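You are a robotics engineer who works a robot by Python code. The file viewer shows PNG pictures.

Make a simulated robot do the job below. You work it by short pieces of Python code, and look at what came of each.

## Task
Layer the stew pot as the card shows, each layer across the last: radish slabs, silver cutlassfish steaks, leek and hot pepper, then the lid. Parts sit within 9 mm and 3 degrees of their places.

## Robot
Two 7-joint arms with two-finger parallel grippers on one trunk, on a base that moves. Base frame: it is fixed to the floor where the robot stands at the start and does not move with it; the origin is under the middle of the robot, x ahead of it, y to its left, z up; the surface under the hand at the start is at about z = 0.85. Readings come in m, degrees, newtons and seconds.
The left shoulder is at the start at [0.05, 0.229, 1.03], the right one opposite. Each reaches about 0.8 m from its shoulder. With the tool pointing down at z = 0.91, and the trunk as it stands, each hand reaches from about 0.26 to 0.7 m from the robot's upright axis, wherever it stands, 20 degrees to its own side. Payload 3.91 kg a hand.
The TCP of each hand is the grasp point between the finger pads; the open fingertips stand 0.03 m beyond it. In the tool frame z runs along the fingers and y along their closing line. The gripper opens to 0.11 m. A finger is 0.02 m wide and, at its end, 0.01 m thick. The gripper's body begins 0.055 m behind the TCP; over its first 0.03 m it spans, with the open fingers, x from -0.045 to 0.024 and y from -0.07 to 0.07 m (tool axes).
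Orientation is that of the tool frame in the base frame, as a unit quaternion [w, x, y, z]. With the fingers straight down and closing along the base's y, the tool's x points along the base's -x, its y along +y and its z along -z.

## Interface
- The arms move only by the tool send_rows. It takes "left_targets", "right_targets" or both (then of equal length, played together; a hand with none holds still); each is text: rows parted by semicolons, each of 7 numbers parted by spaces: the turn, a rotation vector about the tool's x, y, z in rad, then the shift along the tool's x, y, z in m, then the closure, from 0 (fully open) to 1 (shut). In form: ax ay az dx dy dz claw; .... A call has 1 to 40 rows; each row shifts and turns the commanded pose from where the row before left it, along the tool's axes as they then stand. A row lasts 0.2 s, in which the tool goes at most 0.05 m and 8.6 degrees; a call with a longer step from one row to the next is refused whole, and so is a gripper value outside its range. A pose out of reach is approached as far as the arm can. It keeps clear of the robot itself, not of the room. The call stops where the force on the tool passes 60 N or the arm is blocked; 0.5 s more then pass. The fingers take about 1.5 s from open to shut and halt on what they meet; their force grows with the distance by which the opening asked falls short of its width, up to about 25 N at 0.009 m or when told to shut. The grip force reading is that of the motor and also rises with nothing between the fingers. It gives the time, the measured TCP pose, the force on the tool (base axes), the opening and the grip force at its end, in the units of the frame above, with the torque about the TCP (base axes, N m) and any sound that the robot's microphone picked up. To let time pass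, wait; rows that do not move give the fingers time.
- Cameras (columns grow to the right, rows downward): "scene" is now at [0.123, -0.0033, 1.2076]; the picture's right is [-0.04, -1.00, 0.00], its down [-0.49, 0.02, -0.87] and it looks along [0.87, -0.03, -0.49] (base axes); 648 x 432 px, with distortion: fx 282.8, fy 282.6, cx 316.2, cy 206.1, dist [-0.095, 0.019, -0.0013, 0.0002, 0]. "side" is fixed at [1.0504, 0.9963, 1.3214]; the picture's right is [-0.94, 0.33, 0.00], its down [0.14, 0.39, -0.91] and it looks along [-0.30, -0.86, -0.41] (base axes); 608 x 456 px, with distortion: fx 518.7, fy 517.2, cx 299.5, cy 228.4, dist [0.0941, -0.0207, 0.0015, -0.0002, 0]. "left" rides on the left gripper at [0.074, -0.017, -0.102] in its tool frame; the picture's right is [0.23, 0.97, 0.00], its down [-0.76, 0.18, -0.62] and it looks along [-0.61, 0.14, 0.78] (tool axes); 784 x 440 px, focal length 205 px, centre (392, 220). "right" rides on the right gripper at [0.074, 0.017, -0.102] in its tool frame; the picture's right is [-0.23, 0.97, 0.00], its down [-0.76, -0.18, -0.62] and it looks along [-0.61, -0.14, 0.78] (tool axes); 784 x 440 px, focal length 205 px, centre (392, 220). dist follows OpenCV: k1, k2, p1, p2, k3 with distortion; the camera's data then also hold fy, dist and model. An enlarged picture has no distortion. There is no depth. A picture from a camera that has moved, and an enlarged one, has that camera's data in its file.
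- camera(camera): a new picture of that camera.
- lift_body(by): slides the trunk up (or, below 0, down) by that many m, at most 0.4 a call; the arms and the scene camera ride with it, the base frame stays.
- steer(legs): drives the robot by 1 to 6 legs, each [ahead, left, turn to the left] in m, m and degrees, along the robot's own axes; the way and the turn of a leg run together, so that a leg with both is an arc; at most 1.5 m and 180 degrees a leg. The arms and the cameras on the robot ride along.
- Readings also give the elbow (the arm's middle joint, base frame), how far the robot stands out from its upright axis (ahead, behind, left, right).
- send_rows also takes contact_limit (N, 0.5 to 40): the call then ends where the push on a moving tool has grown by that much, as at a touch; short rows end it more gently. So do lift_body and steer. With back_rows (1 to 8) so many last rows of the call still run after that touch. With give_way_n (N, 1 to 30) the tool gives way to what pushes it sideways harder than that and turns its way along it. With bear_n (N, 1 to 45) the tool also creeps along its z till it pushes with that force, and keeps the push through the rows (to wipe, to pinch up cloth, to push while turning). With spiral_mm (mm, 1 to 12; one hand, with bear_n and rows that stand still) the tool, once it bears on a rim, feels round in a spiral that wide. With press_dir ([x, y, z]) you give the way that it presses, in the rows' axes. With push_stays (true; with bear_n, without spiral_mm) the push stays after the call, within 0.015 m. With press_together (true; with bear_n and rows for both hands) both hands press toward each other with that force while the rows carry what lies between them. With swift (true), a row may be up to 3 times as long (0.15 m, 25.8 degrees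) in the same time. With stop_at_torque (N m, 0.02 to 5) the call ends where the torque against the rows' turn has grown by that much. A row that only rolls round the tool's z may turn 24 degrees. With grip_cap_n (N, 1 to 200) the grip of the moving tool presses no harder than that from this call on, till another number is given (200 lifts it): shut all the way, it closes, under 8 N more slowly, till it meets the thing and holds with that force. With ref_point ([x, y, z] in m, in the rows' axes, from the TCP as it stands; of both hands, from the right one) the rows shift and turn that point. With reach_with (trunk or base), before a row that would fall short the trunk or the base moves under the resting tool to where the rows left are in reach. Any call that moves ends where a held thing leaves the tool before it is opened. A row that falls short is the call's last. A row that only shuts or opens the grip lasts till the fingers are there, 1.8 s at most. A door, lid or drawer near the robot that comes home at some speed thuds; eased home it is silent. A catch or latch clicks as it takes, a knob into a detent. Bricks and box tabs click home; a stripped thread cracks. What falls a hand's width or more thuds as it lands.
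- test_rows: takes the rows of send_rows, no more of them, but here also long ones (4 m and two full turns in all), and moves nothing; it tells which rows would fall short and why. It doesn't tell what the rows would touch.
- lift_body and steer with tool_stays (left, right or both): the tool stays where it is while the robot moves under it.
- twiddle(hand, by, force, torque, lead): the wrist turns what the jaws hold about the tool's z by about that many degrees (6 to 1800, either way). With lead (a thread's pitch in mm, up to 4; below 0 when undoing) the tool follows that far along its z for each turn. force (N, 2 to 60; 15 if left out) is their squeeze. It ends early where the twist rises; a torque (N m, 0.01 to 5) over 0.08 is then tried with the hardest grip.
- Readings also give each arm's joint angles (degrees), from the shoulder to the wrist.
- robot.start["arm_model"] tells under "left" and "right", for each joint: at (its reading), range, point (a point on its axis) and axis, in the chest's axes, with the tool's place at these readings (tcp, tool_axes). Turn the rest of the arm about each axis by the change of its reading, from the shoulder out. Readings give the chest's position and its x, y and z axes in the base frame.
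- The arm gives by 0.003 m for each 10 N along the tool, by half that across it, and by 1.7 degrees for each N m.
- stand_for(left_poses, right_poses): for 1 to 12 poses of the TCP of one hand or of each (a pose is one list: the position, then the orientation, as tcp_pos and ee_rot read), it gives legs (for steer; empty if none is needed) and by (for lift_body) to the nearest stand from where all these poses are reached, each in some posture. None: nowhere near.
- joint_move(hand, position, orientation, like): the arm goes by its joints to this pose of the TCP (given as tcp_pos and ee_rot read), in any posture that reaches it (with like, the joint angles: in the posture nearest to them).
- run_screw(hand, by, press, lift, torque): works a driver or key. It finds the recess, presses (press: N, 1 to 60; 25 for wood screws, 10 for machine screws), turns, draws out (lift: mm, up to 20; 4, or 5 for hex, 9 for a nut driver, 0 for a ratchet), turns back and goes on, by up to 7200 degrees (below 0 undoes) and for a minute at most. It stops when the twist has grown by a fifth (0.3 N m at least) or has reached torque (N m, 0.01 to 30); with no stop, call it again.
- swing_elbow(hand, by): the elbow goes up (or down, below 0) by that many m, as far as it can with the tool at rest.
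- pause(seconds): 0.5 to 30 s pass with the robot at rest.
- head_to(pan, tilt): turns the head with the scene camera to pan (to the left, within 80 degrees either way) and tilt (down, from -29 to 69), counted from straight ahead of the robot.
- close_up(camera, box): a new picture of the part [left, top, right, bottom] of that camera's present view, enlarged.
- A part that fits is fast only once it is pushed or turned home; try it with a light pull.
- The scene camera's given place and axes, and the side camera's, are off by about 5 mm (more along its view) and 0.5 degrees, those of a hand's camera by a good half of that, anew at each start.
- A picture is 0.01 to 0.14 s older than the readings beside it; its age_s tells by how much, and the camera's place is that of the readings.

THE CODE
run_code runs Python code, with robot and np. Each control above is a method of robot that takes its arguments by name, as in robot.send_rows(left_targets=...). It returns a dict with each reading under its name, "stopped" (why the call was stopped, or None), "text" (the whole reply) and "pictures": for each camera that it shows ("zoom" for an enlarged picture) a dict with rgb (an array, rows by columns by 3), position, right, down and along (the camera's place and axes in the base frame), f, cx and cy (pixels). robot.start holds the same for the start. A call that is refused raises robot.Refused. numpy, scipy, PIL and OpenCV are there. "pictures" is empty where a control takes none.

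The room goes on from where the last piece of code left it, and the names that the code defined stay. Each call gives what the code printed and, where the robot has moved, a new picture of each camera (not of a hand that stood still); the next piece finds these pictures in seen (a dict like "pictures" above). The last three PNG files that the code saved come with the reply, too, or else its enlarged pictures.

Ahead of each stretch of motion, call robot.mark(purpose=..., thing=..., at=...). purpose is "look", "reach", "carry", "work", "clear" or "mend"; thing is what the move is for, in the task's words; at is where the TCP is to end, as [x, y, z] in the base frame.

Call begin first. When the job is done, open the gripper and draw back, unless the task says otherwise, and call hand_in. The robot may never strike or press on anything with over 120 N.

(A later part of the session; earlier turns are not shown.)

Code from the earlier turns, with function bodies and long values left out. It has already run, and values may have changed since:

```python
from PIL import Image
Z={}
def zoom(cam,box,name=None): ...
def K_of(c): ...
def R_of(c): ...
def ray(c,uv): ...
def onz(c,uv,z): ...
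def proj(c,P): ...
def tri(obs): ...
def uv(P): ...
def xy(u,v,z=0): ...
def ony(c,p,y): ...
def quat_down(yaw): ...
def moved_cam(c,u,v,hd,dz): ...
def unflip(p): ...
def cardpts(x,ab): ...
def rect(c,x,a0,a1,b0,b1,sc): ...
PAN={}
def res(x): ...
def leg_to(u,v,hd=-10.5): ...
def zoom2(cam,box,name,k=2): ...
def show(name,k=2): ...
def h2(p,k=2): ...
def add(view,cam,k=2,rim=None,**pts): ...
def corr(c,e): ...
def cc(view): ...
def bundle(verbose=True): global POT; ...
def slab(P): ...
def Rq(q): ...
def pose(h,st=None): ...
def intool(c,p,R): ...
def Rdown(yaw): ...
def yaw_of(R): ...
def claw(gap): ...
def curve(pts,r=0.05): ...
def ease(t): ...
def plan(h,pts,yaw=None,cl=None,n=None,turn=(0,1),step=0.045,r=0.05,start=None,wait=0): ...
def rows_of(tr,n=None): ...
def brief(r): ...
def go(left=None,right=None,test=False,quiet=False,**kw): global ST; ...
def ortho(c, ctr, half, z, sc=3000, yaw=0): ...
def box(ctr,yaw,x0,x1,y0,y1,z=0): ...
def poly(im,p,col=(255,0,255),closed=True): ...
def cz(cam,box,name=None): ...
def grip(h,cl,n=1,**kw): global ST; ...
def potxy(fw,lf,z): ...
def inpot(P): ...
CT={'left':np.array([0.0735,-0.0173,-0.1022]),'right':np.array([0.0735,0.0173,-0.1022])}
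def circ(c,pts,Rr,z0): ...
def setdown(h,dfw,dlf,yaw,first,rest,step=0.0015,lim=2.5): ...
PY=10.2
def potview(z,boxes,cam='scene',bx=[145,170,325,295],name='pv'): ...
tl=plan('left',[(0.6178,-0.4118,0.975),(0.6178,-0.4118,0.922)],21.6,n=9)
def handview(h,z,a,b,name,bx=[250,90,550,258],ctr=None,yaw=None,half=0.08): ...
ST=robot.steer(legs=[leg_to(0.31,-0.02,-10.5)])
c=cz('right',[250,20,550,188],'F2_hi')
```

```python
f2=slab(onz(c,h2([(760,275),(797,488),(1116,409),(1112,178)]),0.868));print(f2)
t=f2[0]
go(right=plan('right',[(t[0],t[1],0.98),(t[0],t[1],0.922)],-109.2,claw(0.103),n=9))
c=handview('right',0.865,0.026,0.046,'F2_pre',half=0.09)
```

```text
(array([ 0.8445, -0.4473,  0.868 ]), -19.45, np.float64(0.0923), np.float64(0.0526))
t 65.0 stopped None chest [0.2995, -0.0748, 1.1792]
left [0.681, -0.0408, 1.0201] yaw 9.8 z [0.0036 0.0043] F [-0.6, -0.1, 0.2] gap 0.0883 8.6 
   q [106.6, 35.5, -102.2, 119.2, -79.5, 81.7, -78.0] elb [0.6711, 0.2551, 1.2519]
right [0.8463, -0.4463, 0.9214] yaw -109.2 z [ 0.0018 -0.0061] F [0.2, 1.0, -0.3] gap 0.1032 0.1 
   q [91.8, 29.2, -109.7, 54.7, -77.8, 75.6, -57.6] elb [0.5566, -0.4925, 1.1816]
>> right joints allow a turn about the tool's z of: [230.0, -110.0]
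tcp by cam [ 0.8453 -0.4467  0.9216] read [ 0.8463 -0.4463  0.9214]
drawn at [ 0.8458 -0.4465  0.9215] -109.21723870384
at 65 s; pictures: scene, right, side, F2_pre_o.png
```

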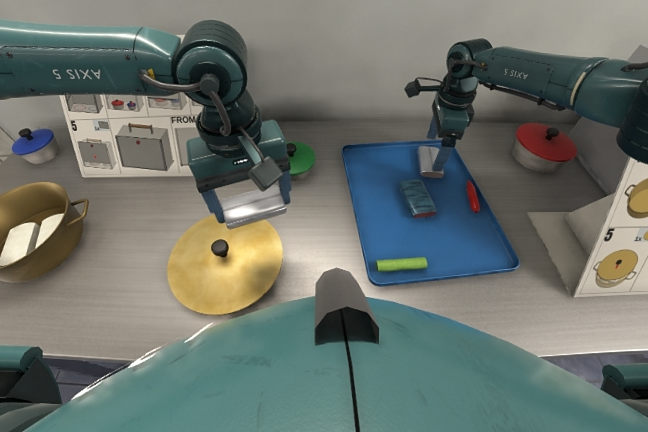

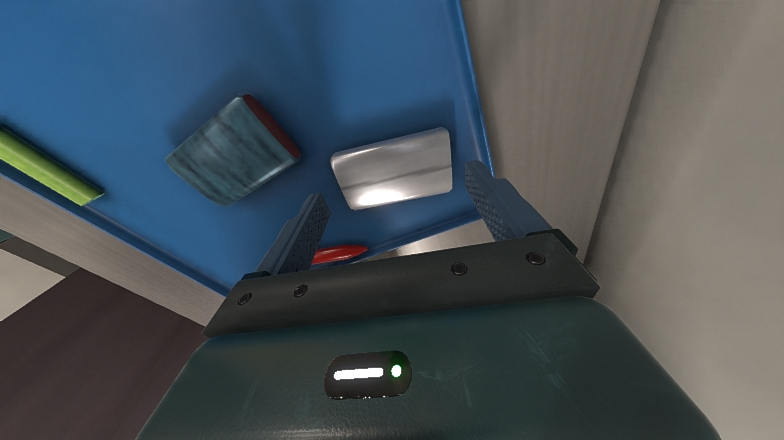

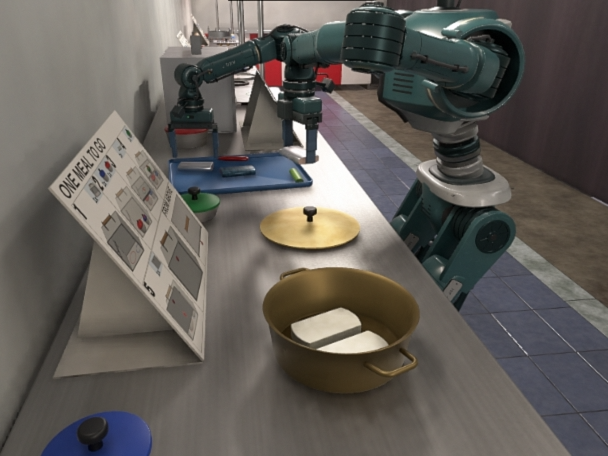

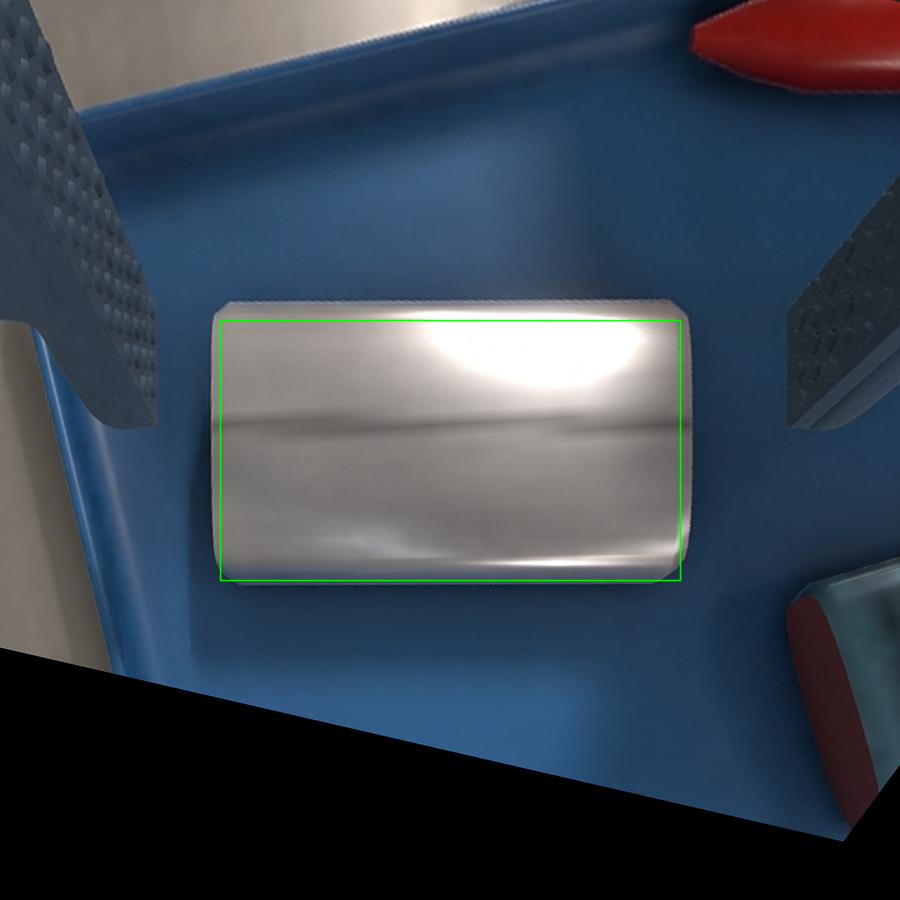

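```python
go(right=plan('right',[(0.8458,-0.4478,0.8872)],-109.2,n=4))
if not ST['stopped'] and abs(ST['right_contact_force'][2])<3: grip('right',1,grip_cap_n=10)
c=handview('right',0.865,0.026,0.046,'F2_in')
```

```text
t 66.3 stopped None chest [0.2996, -0.0746, 1.1831]
left [0.6808, -0.0409, 1.02] yaw 9.8 z [0.0017 0.0042] F [-0.7, 0.3, -1.3] gap 0.0883 8.8 
   q [106.2, 35.5, -102.4, 119.3, -79.9, 81.4, -77.9] elb [0.6732, 0.2585, 1.2499]
right [0.8465, -0.448, 0.8878] yaw -109.2 z [0.0009 0.0056] F [-0.3, -0.6, -0.5] gap 0.1032 0.0 
   q [88.2, 27.8, -111.2, 51.8, -77.0, 71.6, -59.2] elb [0.5589, -0.4878, 1.1649]
>> right joints allow a turn about the tool's z of: [240.0, -110.0]
t 67.7 stopped None chest [0.2996, -0.0746, 1.1831]
left [0.6809, -0.0408, 1.0201] yaw 9.8 z [0.0036 0.0043] F [-0.5, 0.0, -0.6] gap 0.0883 8.7 
   q [106.3, 35.5, -102.4, 119.3, -79.9, 81.4, -77.9] elb [0.6732, 0.2585, 1.2499]
right [0.8466, -0.4482, 0.888] yaw -109.2 z [0.0037 0.0051] F [0.0, 0.0, 0.2] gap 0.0887 8.7 
   q [88.2, 27.8, -111.1, 51.8, -77.0, 71.6, -59.2] elb [0.5589, -0.4878, 1.1649]
>> right joints allow a turn about the tool's z of: [240.0, -110.0]
tcp by cam [ 0.8442 -0.4475  0.8879] read [ 0.8466 -0.4482  0.888 ]
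drawn at [ 0.8454 -0.4478  0.888 ] -109.21810480889002
at 68 s; pictures: scene, right, side, F2_in_o.png
```

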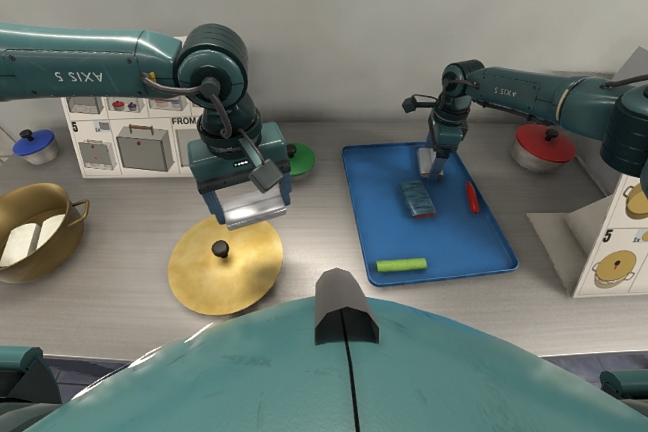

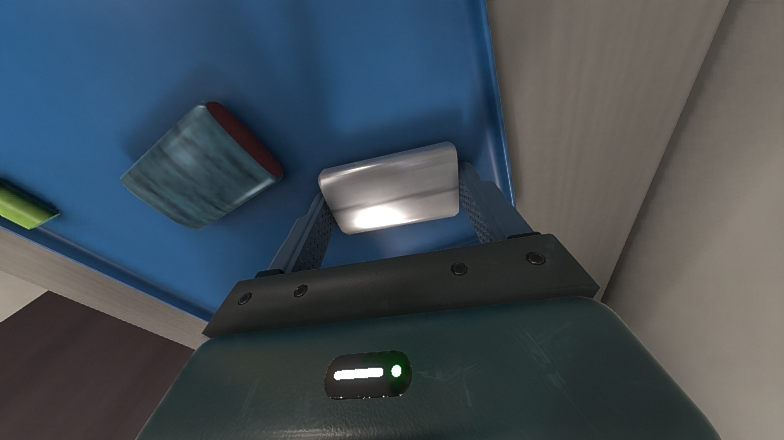

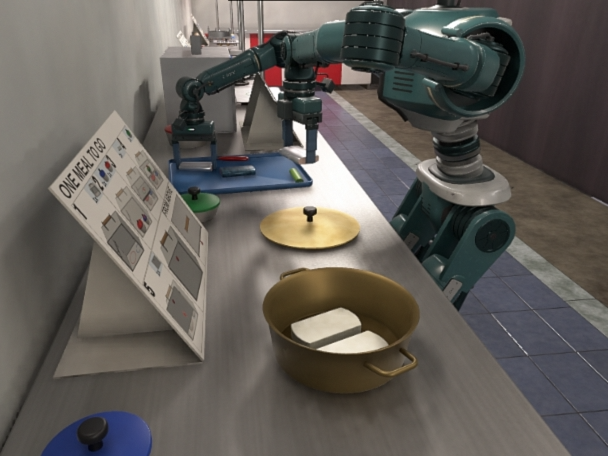

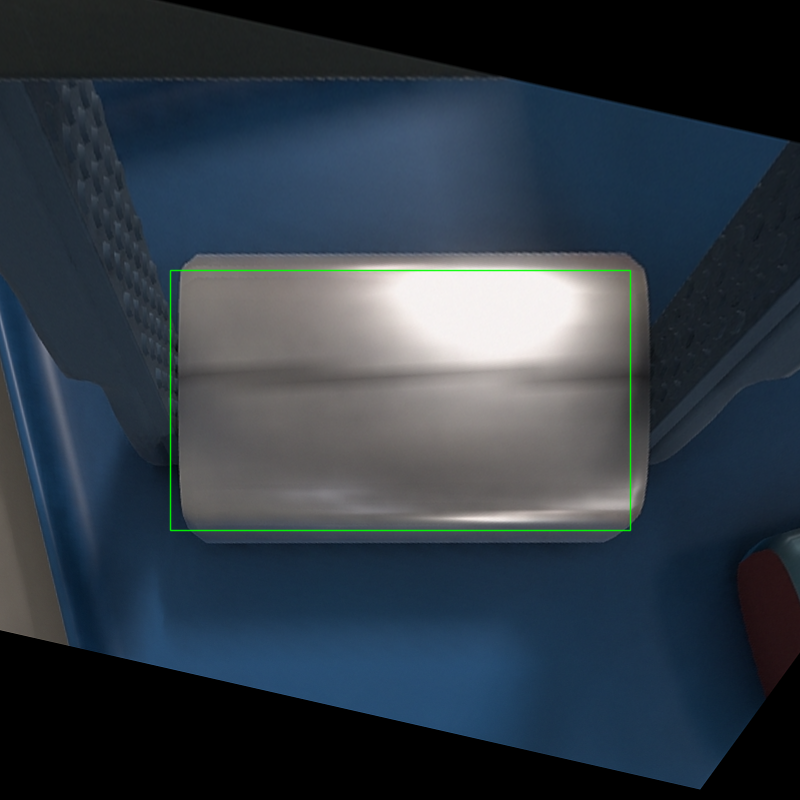

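```python
robot.mark(purpose='carry',thing='cutlassfish steaks',at=potxy(0.0315,0,0.906).tolist())
tr_=plan('right',[(0.846,-0.448,1.0),xy(0.76,-0.15,1.02)],10.2,turn=(0.14,1),r=0.06)
print([(round(a[2],3),round(yaw_of(b))) for a,b,_ in tr_[:9]])
go(right=tr_)
assert ST['right_finger_gap']>0.085 and not ST['stopped']
ST=robot.steer(legs=[leg_to(0.305,0.465,-10.5)]);brief(ST);print(ST['robot x, y, heading'])
c=potview(0.872,[(0,.032,.0443,.0265),(0,-.032,.0443,.0265)],'left',[190,0,630,247],'pot_l12')
```

```text
[(np.float64(0.888), -109), (np.float64(0.889), -109), (np.float64(0.892), -109), (np.float64(0.897), -109), (np.float64(0.904), -109), (np.float64(0.913), -108), (np.float64(0.923), -107), (np.float64(0.935), -104), (np.float64(0.948), -100)]
t 73.3 stopped None chest [0.2994, -0.0745, 1.1804]
left [0.681, -0.0408, 1.0201] yaw 9.8 z [0.0036 0.0043] F [-0.9, -0.3, -1.3] gap 0.0883 8.4 
   q [106.5, 35.5, -102.2, 119.3, -79.5, 81.6, -78.0] elb [0.6723, 0.2579, 1.2508]
right [0.7184, -0.2874, 1.0183] yaw 10.2 z [-0.002  -0.0002] F [-0.3, 0.0, 0.0] gap 0.0885 8.4 
   q [104.1, 35.4, -102.7, 102.3, -79.7, 83.4, -135.8] elb [0.5286, -0.5164, 1.2379]
>> right joints allow a turn about the tool's z of: [320.0, -30.0]
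t 78.0 stopped None chest [0.3857, 0.4071, 1.1796]
left [0.7663, 0.438, 1.0188] yaw 9.4 z [-0.0003  0.004 ] F [0.2, 0.3, -0.8] gap 0.0883 8.8 
   q [106.5, 35.5, -102.2, 119.3, -79.5, 81.6, -78.0] elb [0.7595, 0.7348, 1.2507]
right [0.8033, 0.1922, 1.0193] yaw 9.6 z [ 0.0002 -0.002 ] F [0.2, -0.6, -0.3] gap 0.0885 8.4 
   q [104.1, 35.5, -102.7, 102.3, -79.7, 83.4, -135.7] elb [0.6076, -0.0389, 1.2401]
[0.3847, 0.4074, -11.0]
at 78 s; pictures: scene, right, left, side, pot_l12_o.png
```

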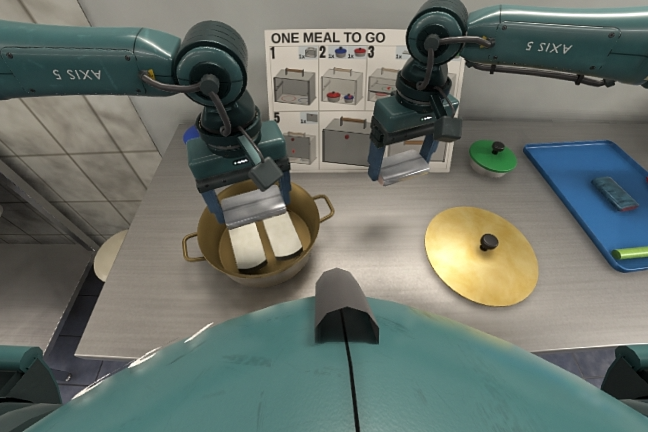

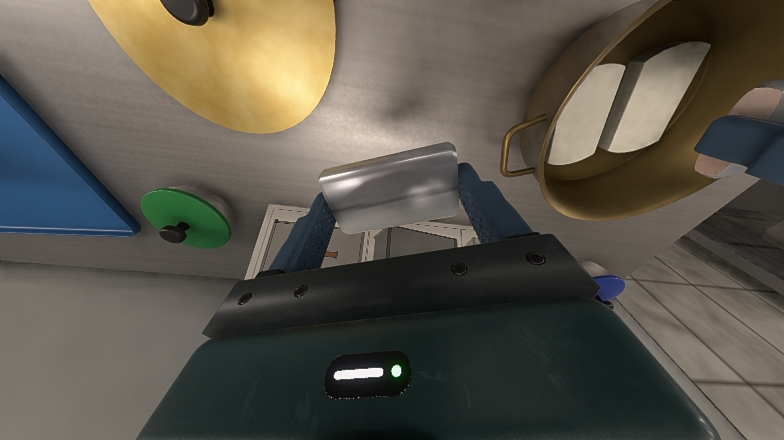

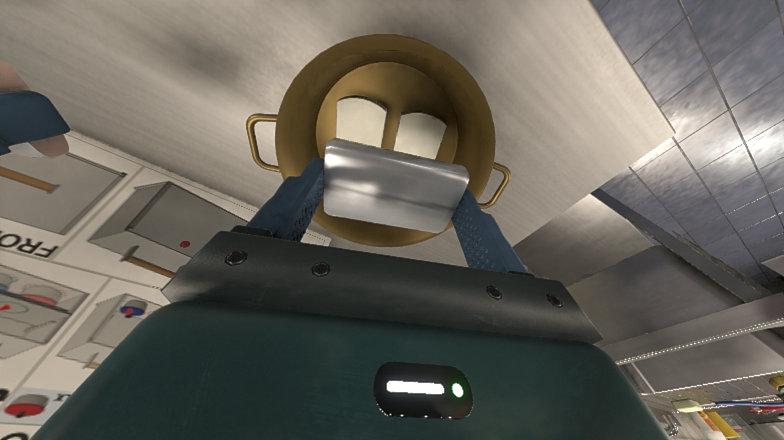

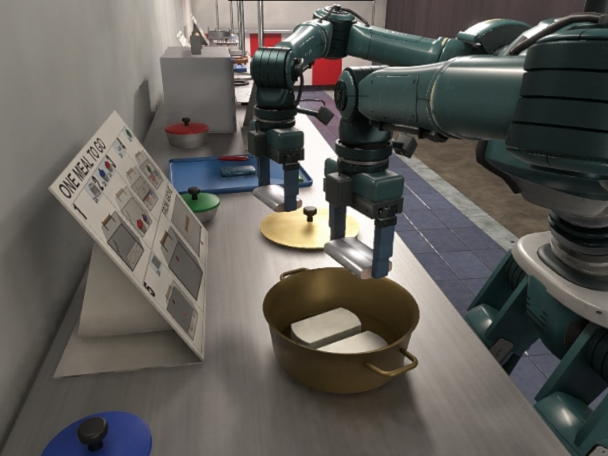

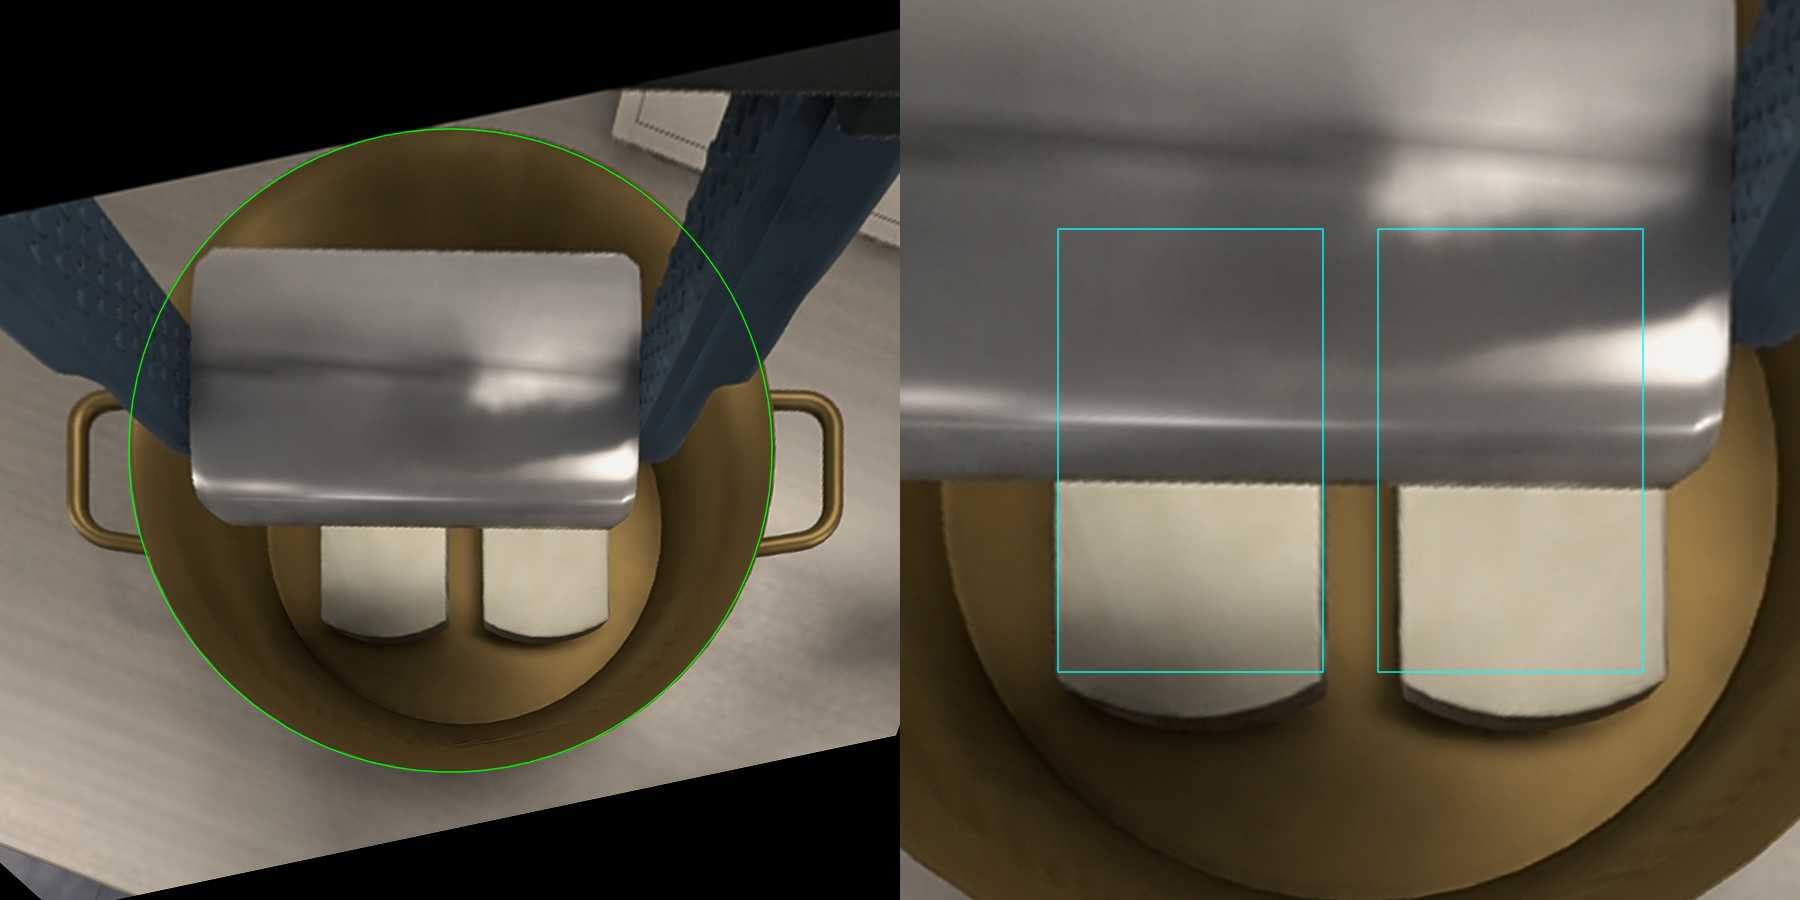

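```python
def cproj(P,sc,ox,oy,az=20,el=58):
    P=np.array(P,float).reshape(-1,3);a=np.radians(az);e=np.radians(el);X=-P[:,1];Y=P[:,0]
    xr=X*np.cos(a)+Y*np.sin(a);yr=-X*np.sin(a)+Y*np.cos(a)
    return np.c_[ox+sc*xr,oy-sc*(yr*np.sin(e)+(P[:,2]-0.925)*np.cos(e))]
ring=np.array([(0.1072*np.cos(t),0.1072*np.sin(t),0.925) for t in np.linspace(0,6.283,90)])
ims=[]
for n,sc,ox,oy in(('p3',3330,491,500),('p4',5390,493,530)):
    im=PAN[n].copy();poly(im,cproj(ring,sc,ox,oy),(0,255,0))
    for s in(1,-1):
        poly(im,cproj(box((0,s*.032),0,-.0443,.0443,-.0265,.0265,0.872),sc,ox,oy),(0,0,255))
        if n=='p4':
            poly(im,cproj(box((s*.0315,0),0,-.026,.026,-.045,.045,0.888),sc,ox,oy),(255,0,255))
            poly(im,cproj([(-.045,s*.022,0.898),(0,s*.022,0.898),(0,s*.022,0.95),(0,s*.022,0.898),(.045,s*.022,0.898)],sc,ox,oy),(0,255,255),False)
    ims.append(im[:1050,:1000])
Image.fromarray(np.hstack(ims)).save('o.png')
```

```text
at 78 s; pictures: o.png
```

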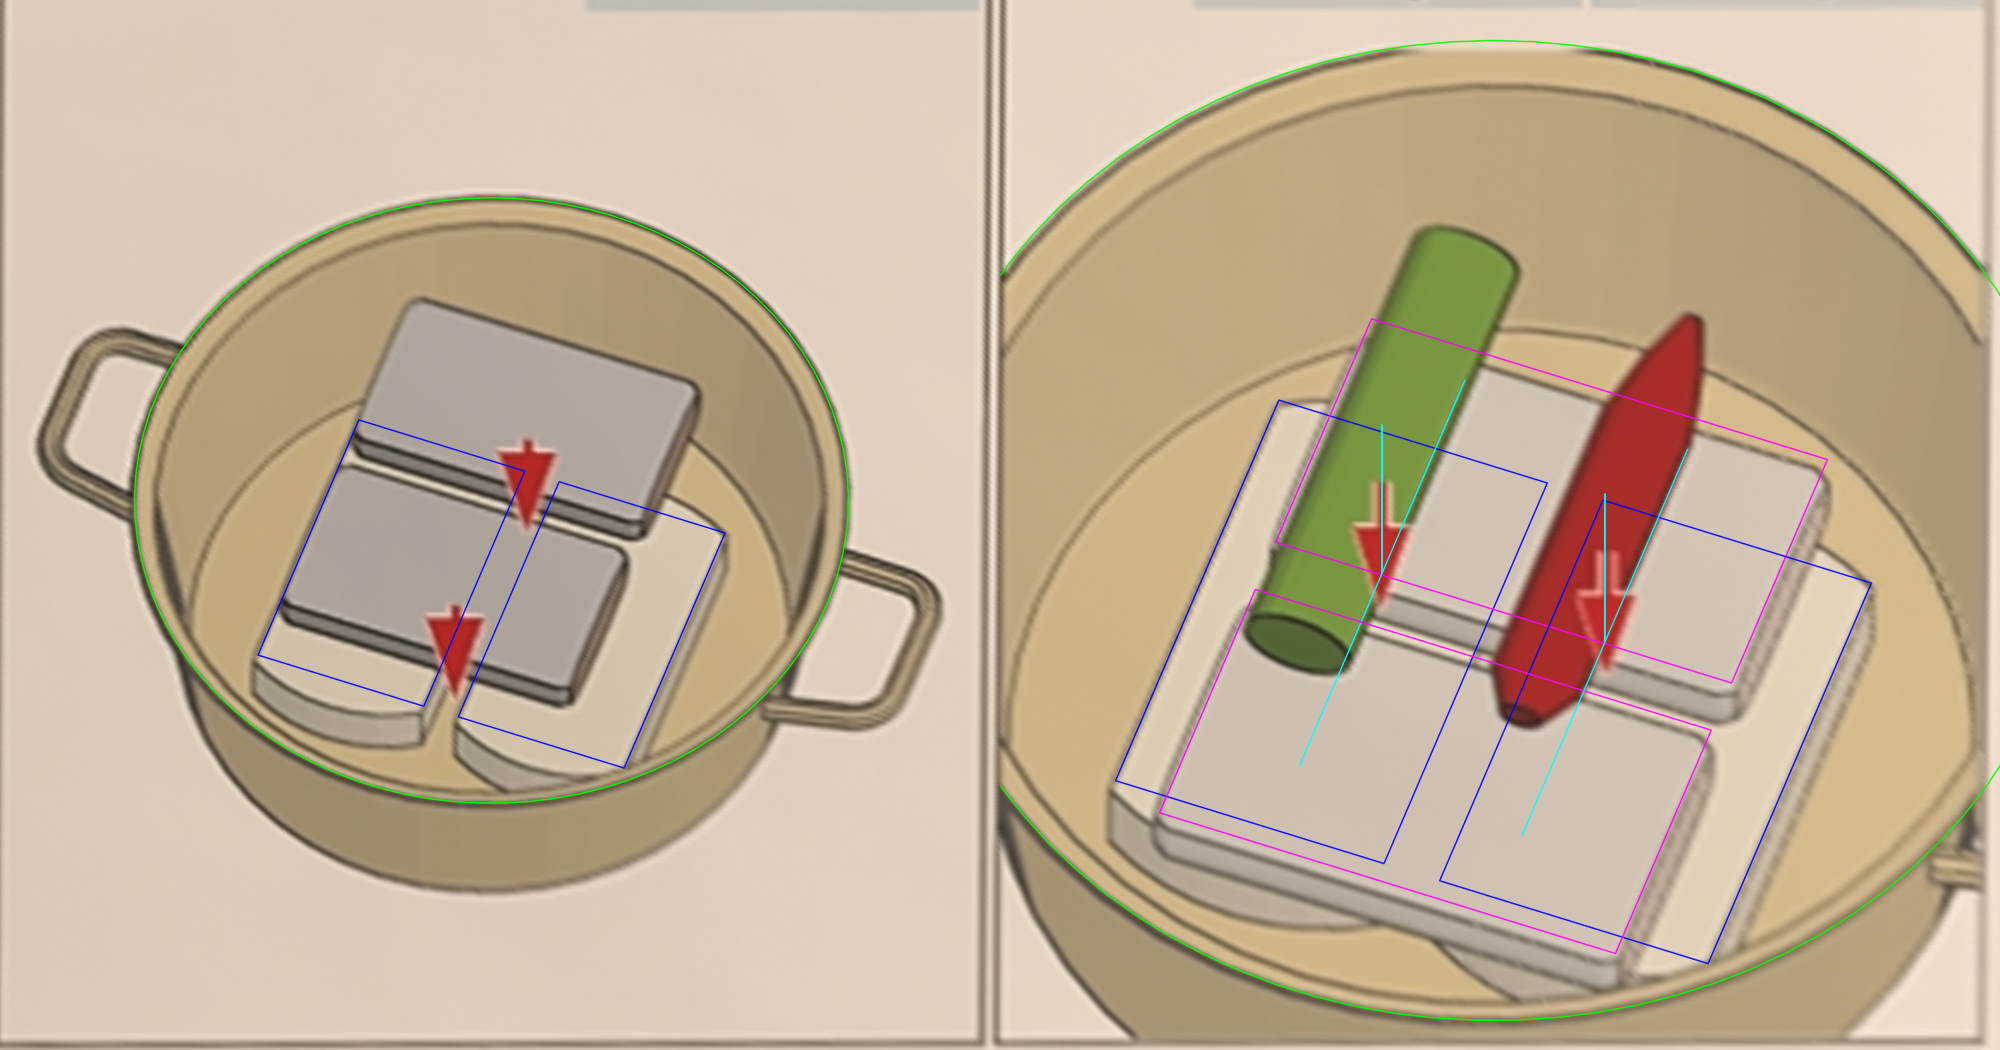

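```python
robot.mark(purpose='carry',thing='cutlassfish steak',at=potxy(-0.0315,0,0.906).tolist())
go(left=plan('left',[potxy(-0.0315,-0.0005,0.97),potxy(-0.0315,-0.0005,0.916)],PY,n=6))
c=handview('left',pose('left')[0][2]-0.0225,0.026,0.045,'F1_pot',bx=[200,40,600,265],ctr=potxy(-0.0315,0,0),yaw=PY,half=0.09);print(inpot(pose('left')[0]))
```

```text
t 79.6 stopped None chest [0.3846, 0.4061, 1.1772]
left [0.7596, 0.4329, 0.9164] yaw 10.0 z [-0.0018 -0.0022] F [-0.1, 0.2, -0.6] gap 0.0883 8.6 
   q [96.3, 32.7, -110.8, 118.8, -93.8, 72.1, -73.3] elb [0.7721, 0.7173, 1.2011]
right [0.8025, 0.1908, 1.0188] yaw 9.6 z [0. 0.] F [-0.3, 0.0, -0.4] gap 0.0885 8.1 
   q [104.4, 35.5, -102.5, 102.3, -79.4, 83.7, -135.8] elb [0.6125, -0.0391, 1.2425]
>> left joints allow a turn about the tool's z of: [100.0, -240.0]
tcp by cam [0.759  0.4324 0.9165] read [0.7596 0.4329 0.9164]
drawn at [0.7588 0.4347 0.    ] 10.2
[-0.031  -0.0019  0.9164]
at 80 s; pictures: scene, left, side, F1_pot_o.png
```

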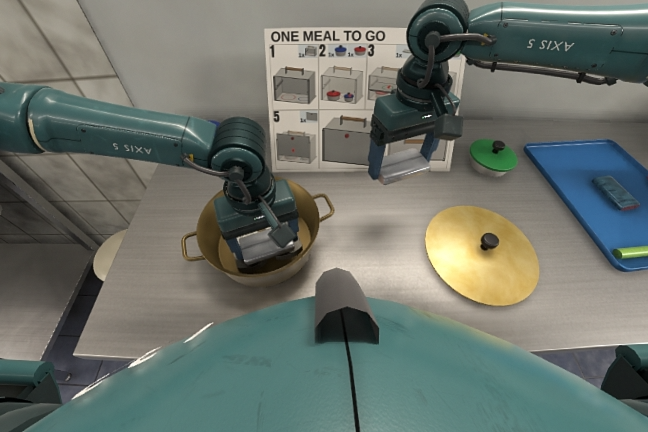

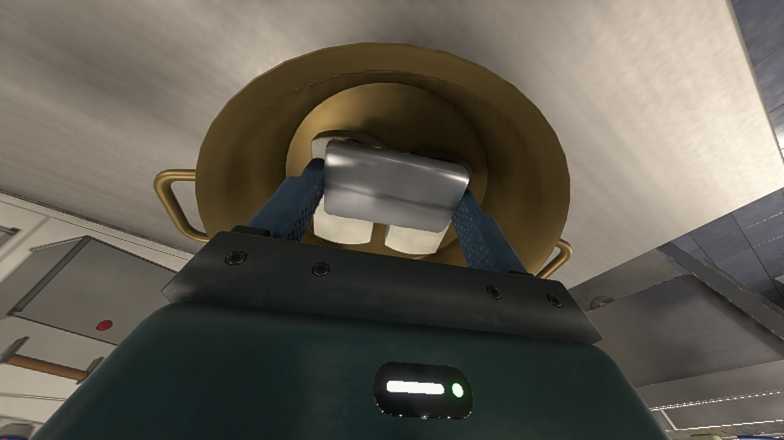

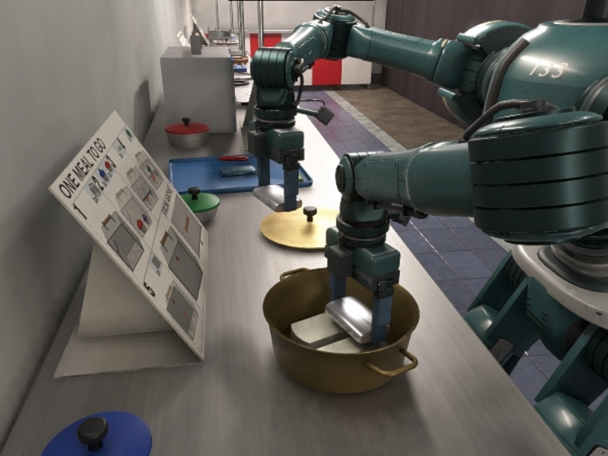

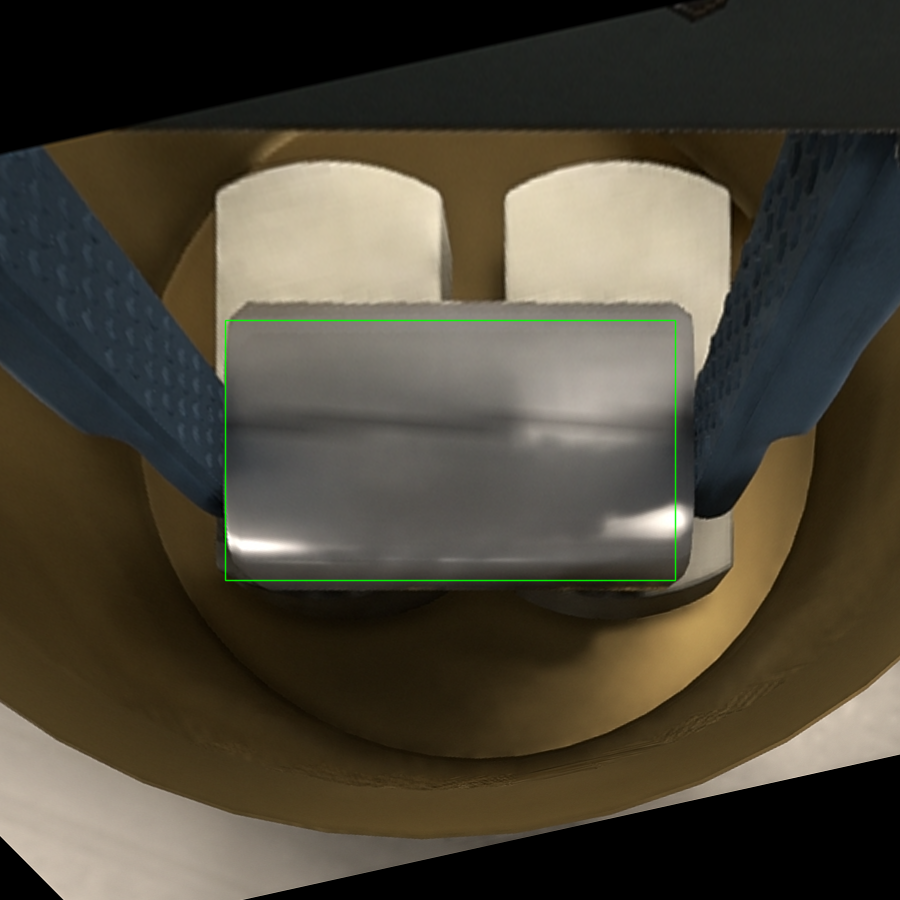

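```python
r=setdown('left',-0.0005,0.0013,10.2,0.004,0.0135)
```

```text
t 81.9 stopped stopped in row 9 (left hand): the force on the tool changed by as much as was asked; the commanded pose now lies on the row's line, as far along as the tool got chest [0.3845, 0.4061, 1.1773]
left [0.7566, 0.4348, 0.9044] yaw 10.4 z [-0.0002  0.002 ] F [-0.1, 0.2, 0.4] gap 0.0885 8.6 
   q [94.9, 32.7, -111.7, 118.6, -95.6, 71.3, -72.5] elb [0.7736, 0.7182, 1.1908]
right [0.8024, 0.1908, 1.0185] yaw 9.6 z [0. 0.] F [-0.4, 0.5, -0.3] gap 0.0885 8.1 
   q [104.4, 35.5, -102.5, 102.3, -79.4, 83.7, -135.8] elb [0.6125, -0.0391, 1.2425]
>> left joints allow a turn about the tool's z of: [100.0, -240.0]
>> stopped in row 9 (left hand): the force on the tool changed by as much as was asked; the commanded pose now lies on the row's line, as far along as the tool got
at 82 s; pictures: scene, left, side
```

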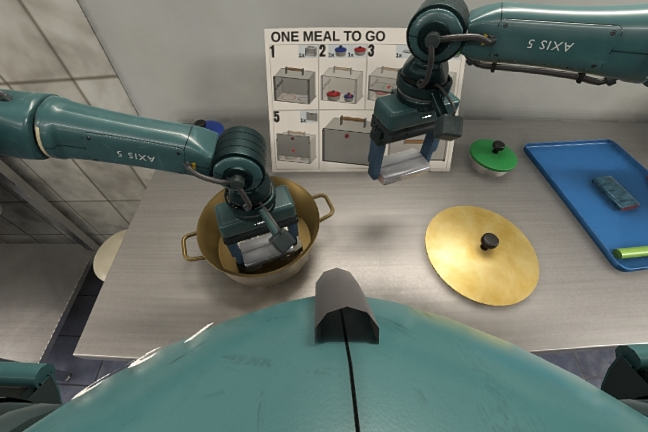

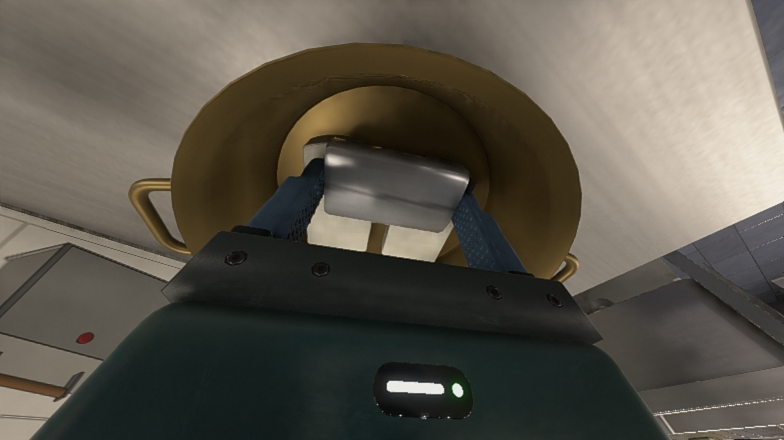

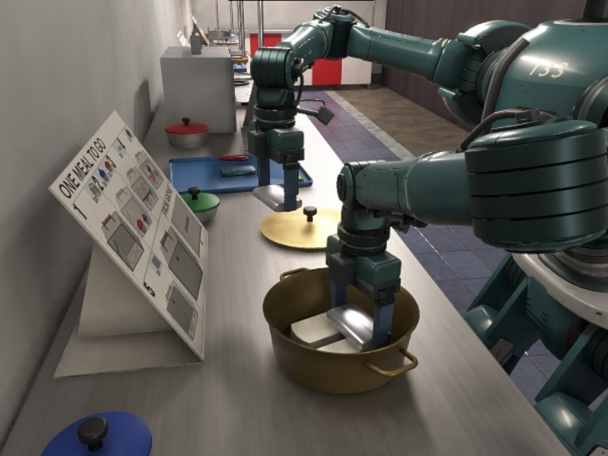

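```python
robot.mark(purpose='clear',thing='cutlassfish steak',at=potxy(0.01,0.2,1.04).tolist())
grip('left',claw(0.101))
robot.mark(purpose='carry',thing='second cutlassfish steak',at=potxy(0.0315,0,0.905).tolist())
p,_=pose('left')
tl=plan('left',[(p[0],p[1],1.01),potxy(0.01,0.2,1.04)],25,turn=(0.4,1),r=0.05,n=12)
tl=[(a,b,(claw(0.032) if a[2]>0.975 else c)) for a,b,c in tl]
tr_=plan('right',[potxy(0.031,0,1.005)],PY,wait=4,n=10)
print(min(np.linalg.norm((a[0]-b[0])[:2]) for a,b in zip(tl+[tl[-1]]*5,tr_)))
go(tl,tr_)
c=potview(0.882,[(-.0315,0,.026,.045)],'right',[190,0,630,247],'pot_r13')
```

```text
t 82.5 stopped None chest [0.3845, 0.4062, 1.1773]
left [0.7565, 0.435, 0.9043] yaw 10.4 z [0.004  0.0004] F [0.4, 0.8, 0.7] gap 0.1012 0.1 
   q [94.9, 32.7, -111.7, 118.8, -95.9, 71.3, -72.2] elb [0.7736, 0.7182, 1.1908]
right [0.8024, 0.1908, 1.0185] yaw 9.6 z [0. 0.] F [0.8, 1.3, -1.3] gap 0.0885 8.5 
   q [104.4, 35.5, -102.5, 102.3, -79.4, 83.7, -135.8] elb [0.6125, -0.0391, 1.2425]
>> left joints allow a turn about the tool's z of: [100.0, -240.0]
0.20109947787102775
t 85.7 stopped None chest [0.3868, 0.4066, 1.1777]
left [0.7671, 0.6372, 1.0402] yaw 25.0 z [0. 0.] F [-0.4, -1.3, 0.2] gap 0.0497 0.0 
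   q [112.9, 77.2, -103.2, 130.3, -80.3, 93.6, -91.2] elb [0.6159, 0.8991, 1.208]
right [0.82, 0.4463, 1.007] yaw 10.1 z [0.002  0.0002] F [-0.1, -0.1, -0.5] gap 0.0885 8.4 
   q [99.7, -7.7, -98.3, 74.3, -78.3, 83.5, -120.5] elb [0.7012, 0.1732, 1.2269]
>> left joints allow a turn about the tool's z of: [80.0, -260.0]
>> right joints allow a turn about the tool's z of: [310.0, -50.0]
at 86 s; pictures: scene, right, left, side, pot_r13_o.png
```

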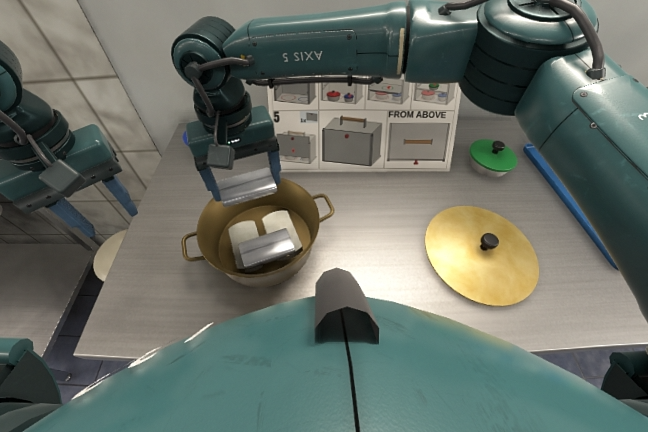

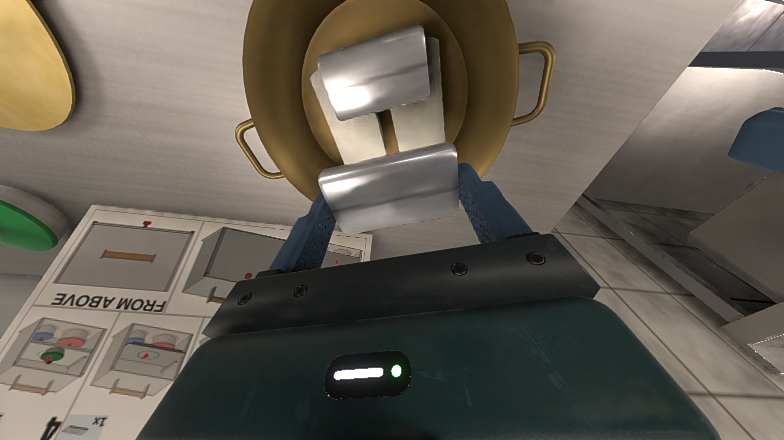

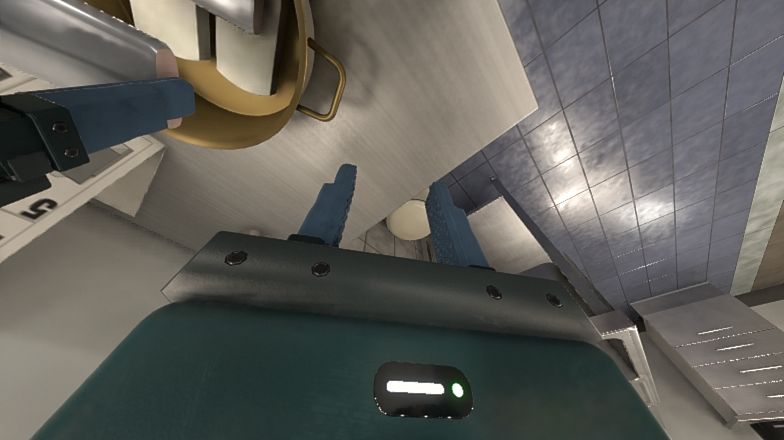

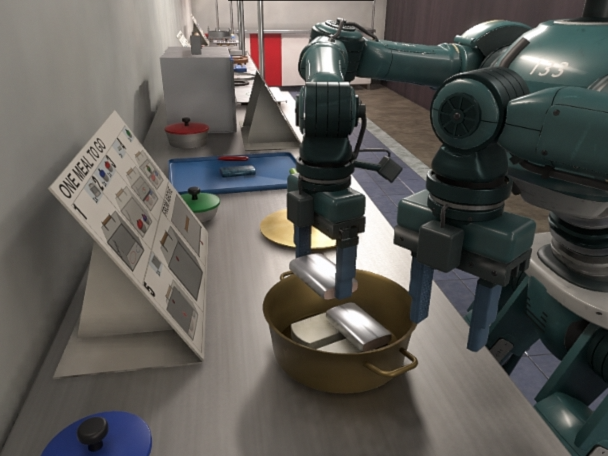

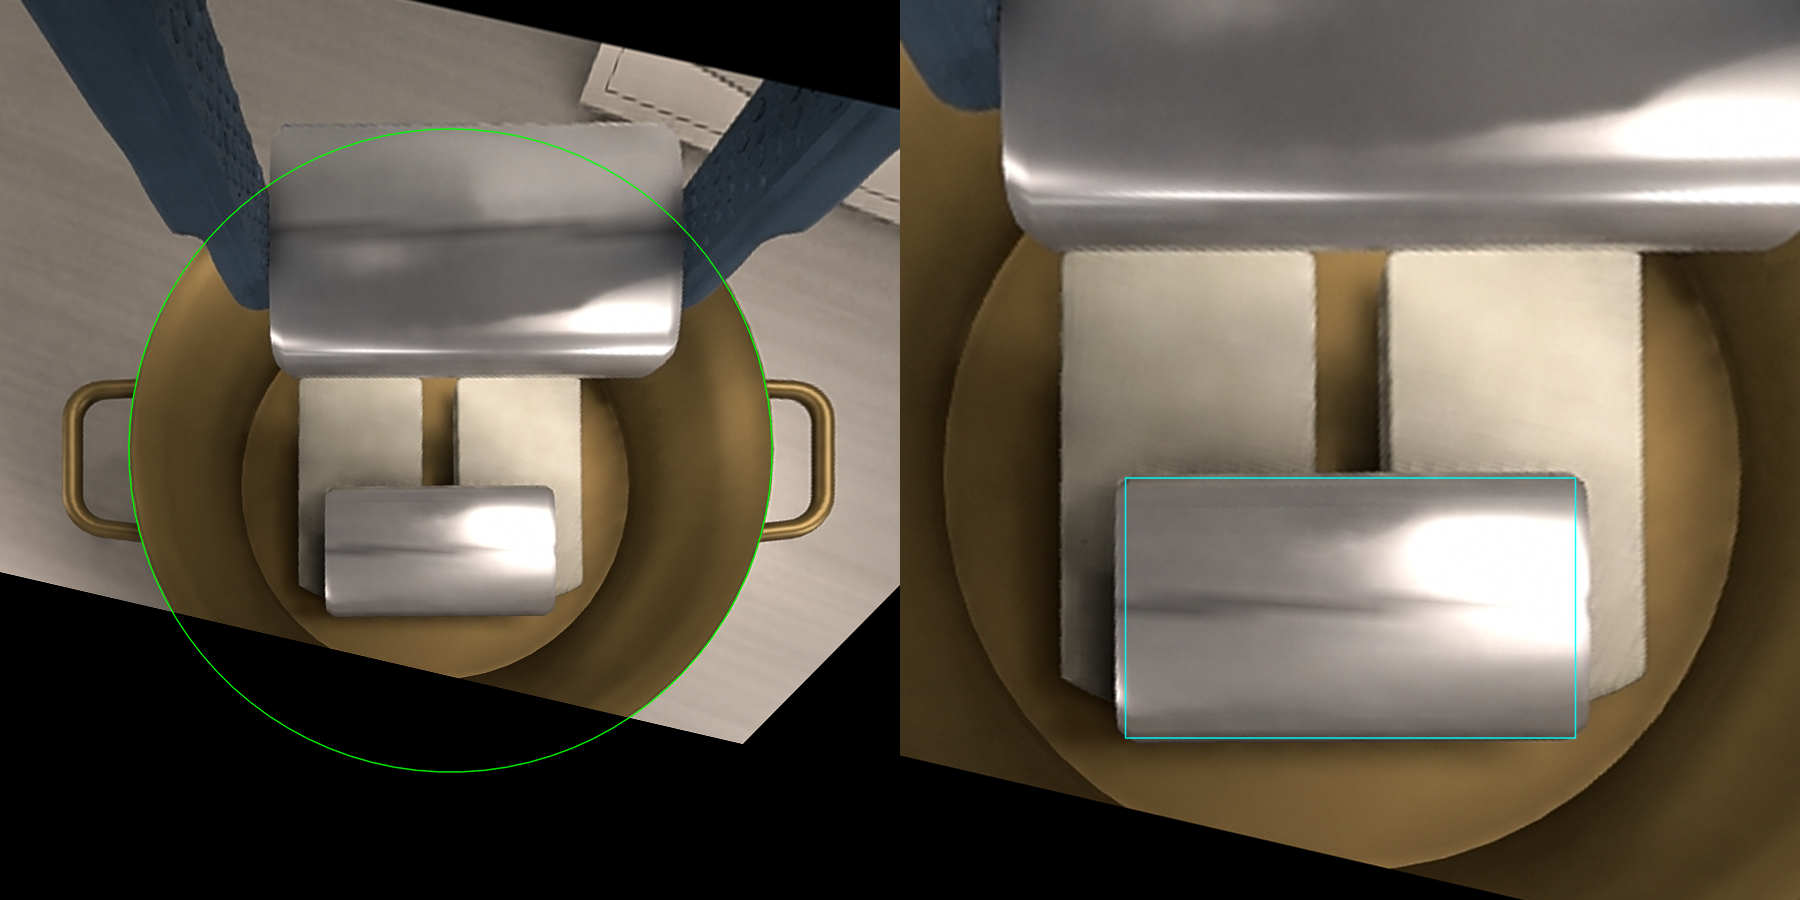

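```python
go(right=plan('right',[potxy(0.031,0,0.915)],PY,n=6))
c=handview('right',pose('right')[0][2]-0.0225,0.026,0.045,'F2_pot',bx=[200,40,600,265],ctr=potxy(0.0315,0,0),yaw=PY,half=0.09);print(inpot(pose('right')[0]))
```

```text
t 87.8 stopped None chest [0.3852, 0.4062, 1.1779]
left [0.7672, 0.6376, 1.0402] yaw 25.0 z [ 0.0004 -0.002 ] F [1.3, 0.1, -0.3] gap 0.0338 0.1 
   q [112.9, 77.2, -103.1, 130.2, -80.2, 93.8, -91.2] elb [0.6169, 0.9009, 1.2104]
right [0.8194, 0.4445, 0.9132] yaw 10.1 z [0.002  0.0002] F [-1.5, 0.6, -1.1] gap 0.0885 8.5 
   q [91.6, -8.8, -106.2, 73.2, -83.7, 74.7, -120.2] elb [0.7005, 0.1791, 1.18]
>> right joints allow a turn about the tool's z of: [300.0, -50.0]
tcp by cam [0.8188 0.4448 0.9137] read [0.8194 0.4445 0.9132]
drawn at [0.8208 0.4459 0.    ] 10.2
[ 0.0299 -0.0011  0.9132]
at 88 s; pictures: scene, right, left, side, F2_pot_o.png
```

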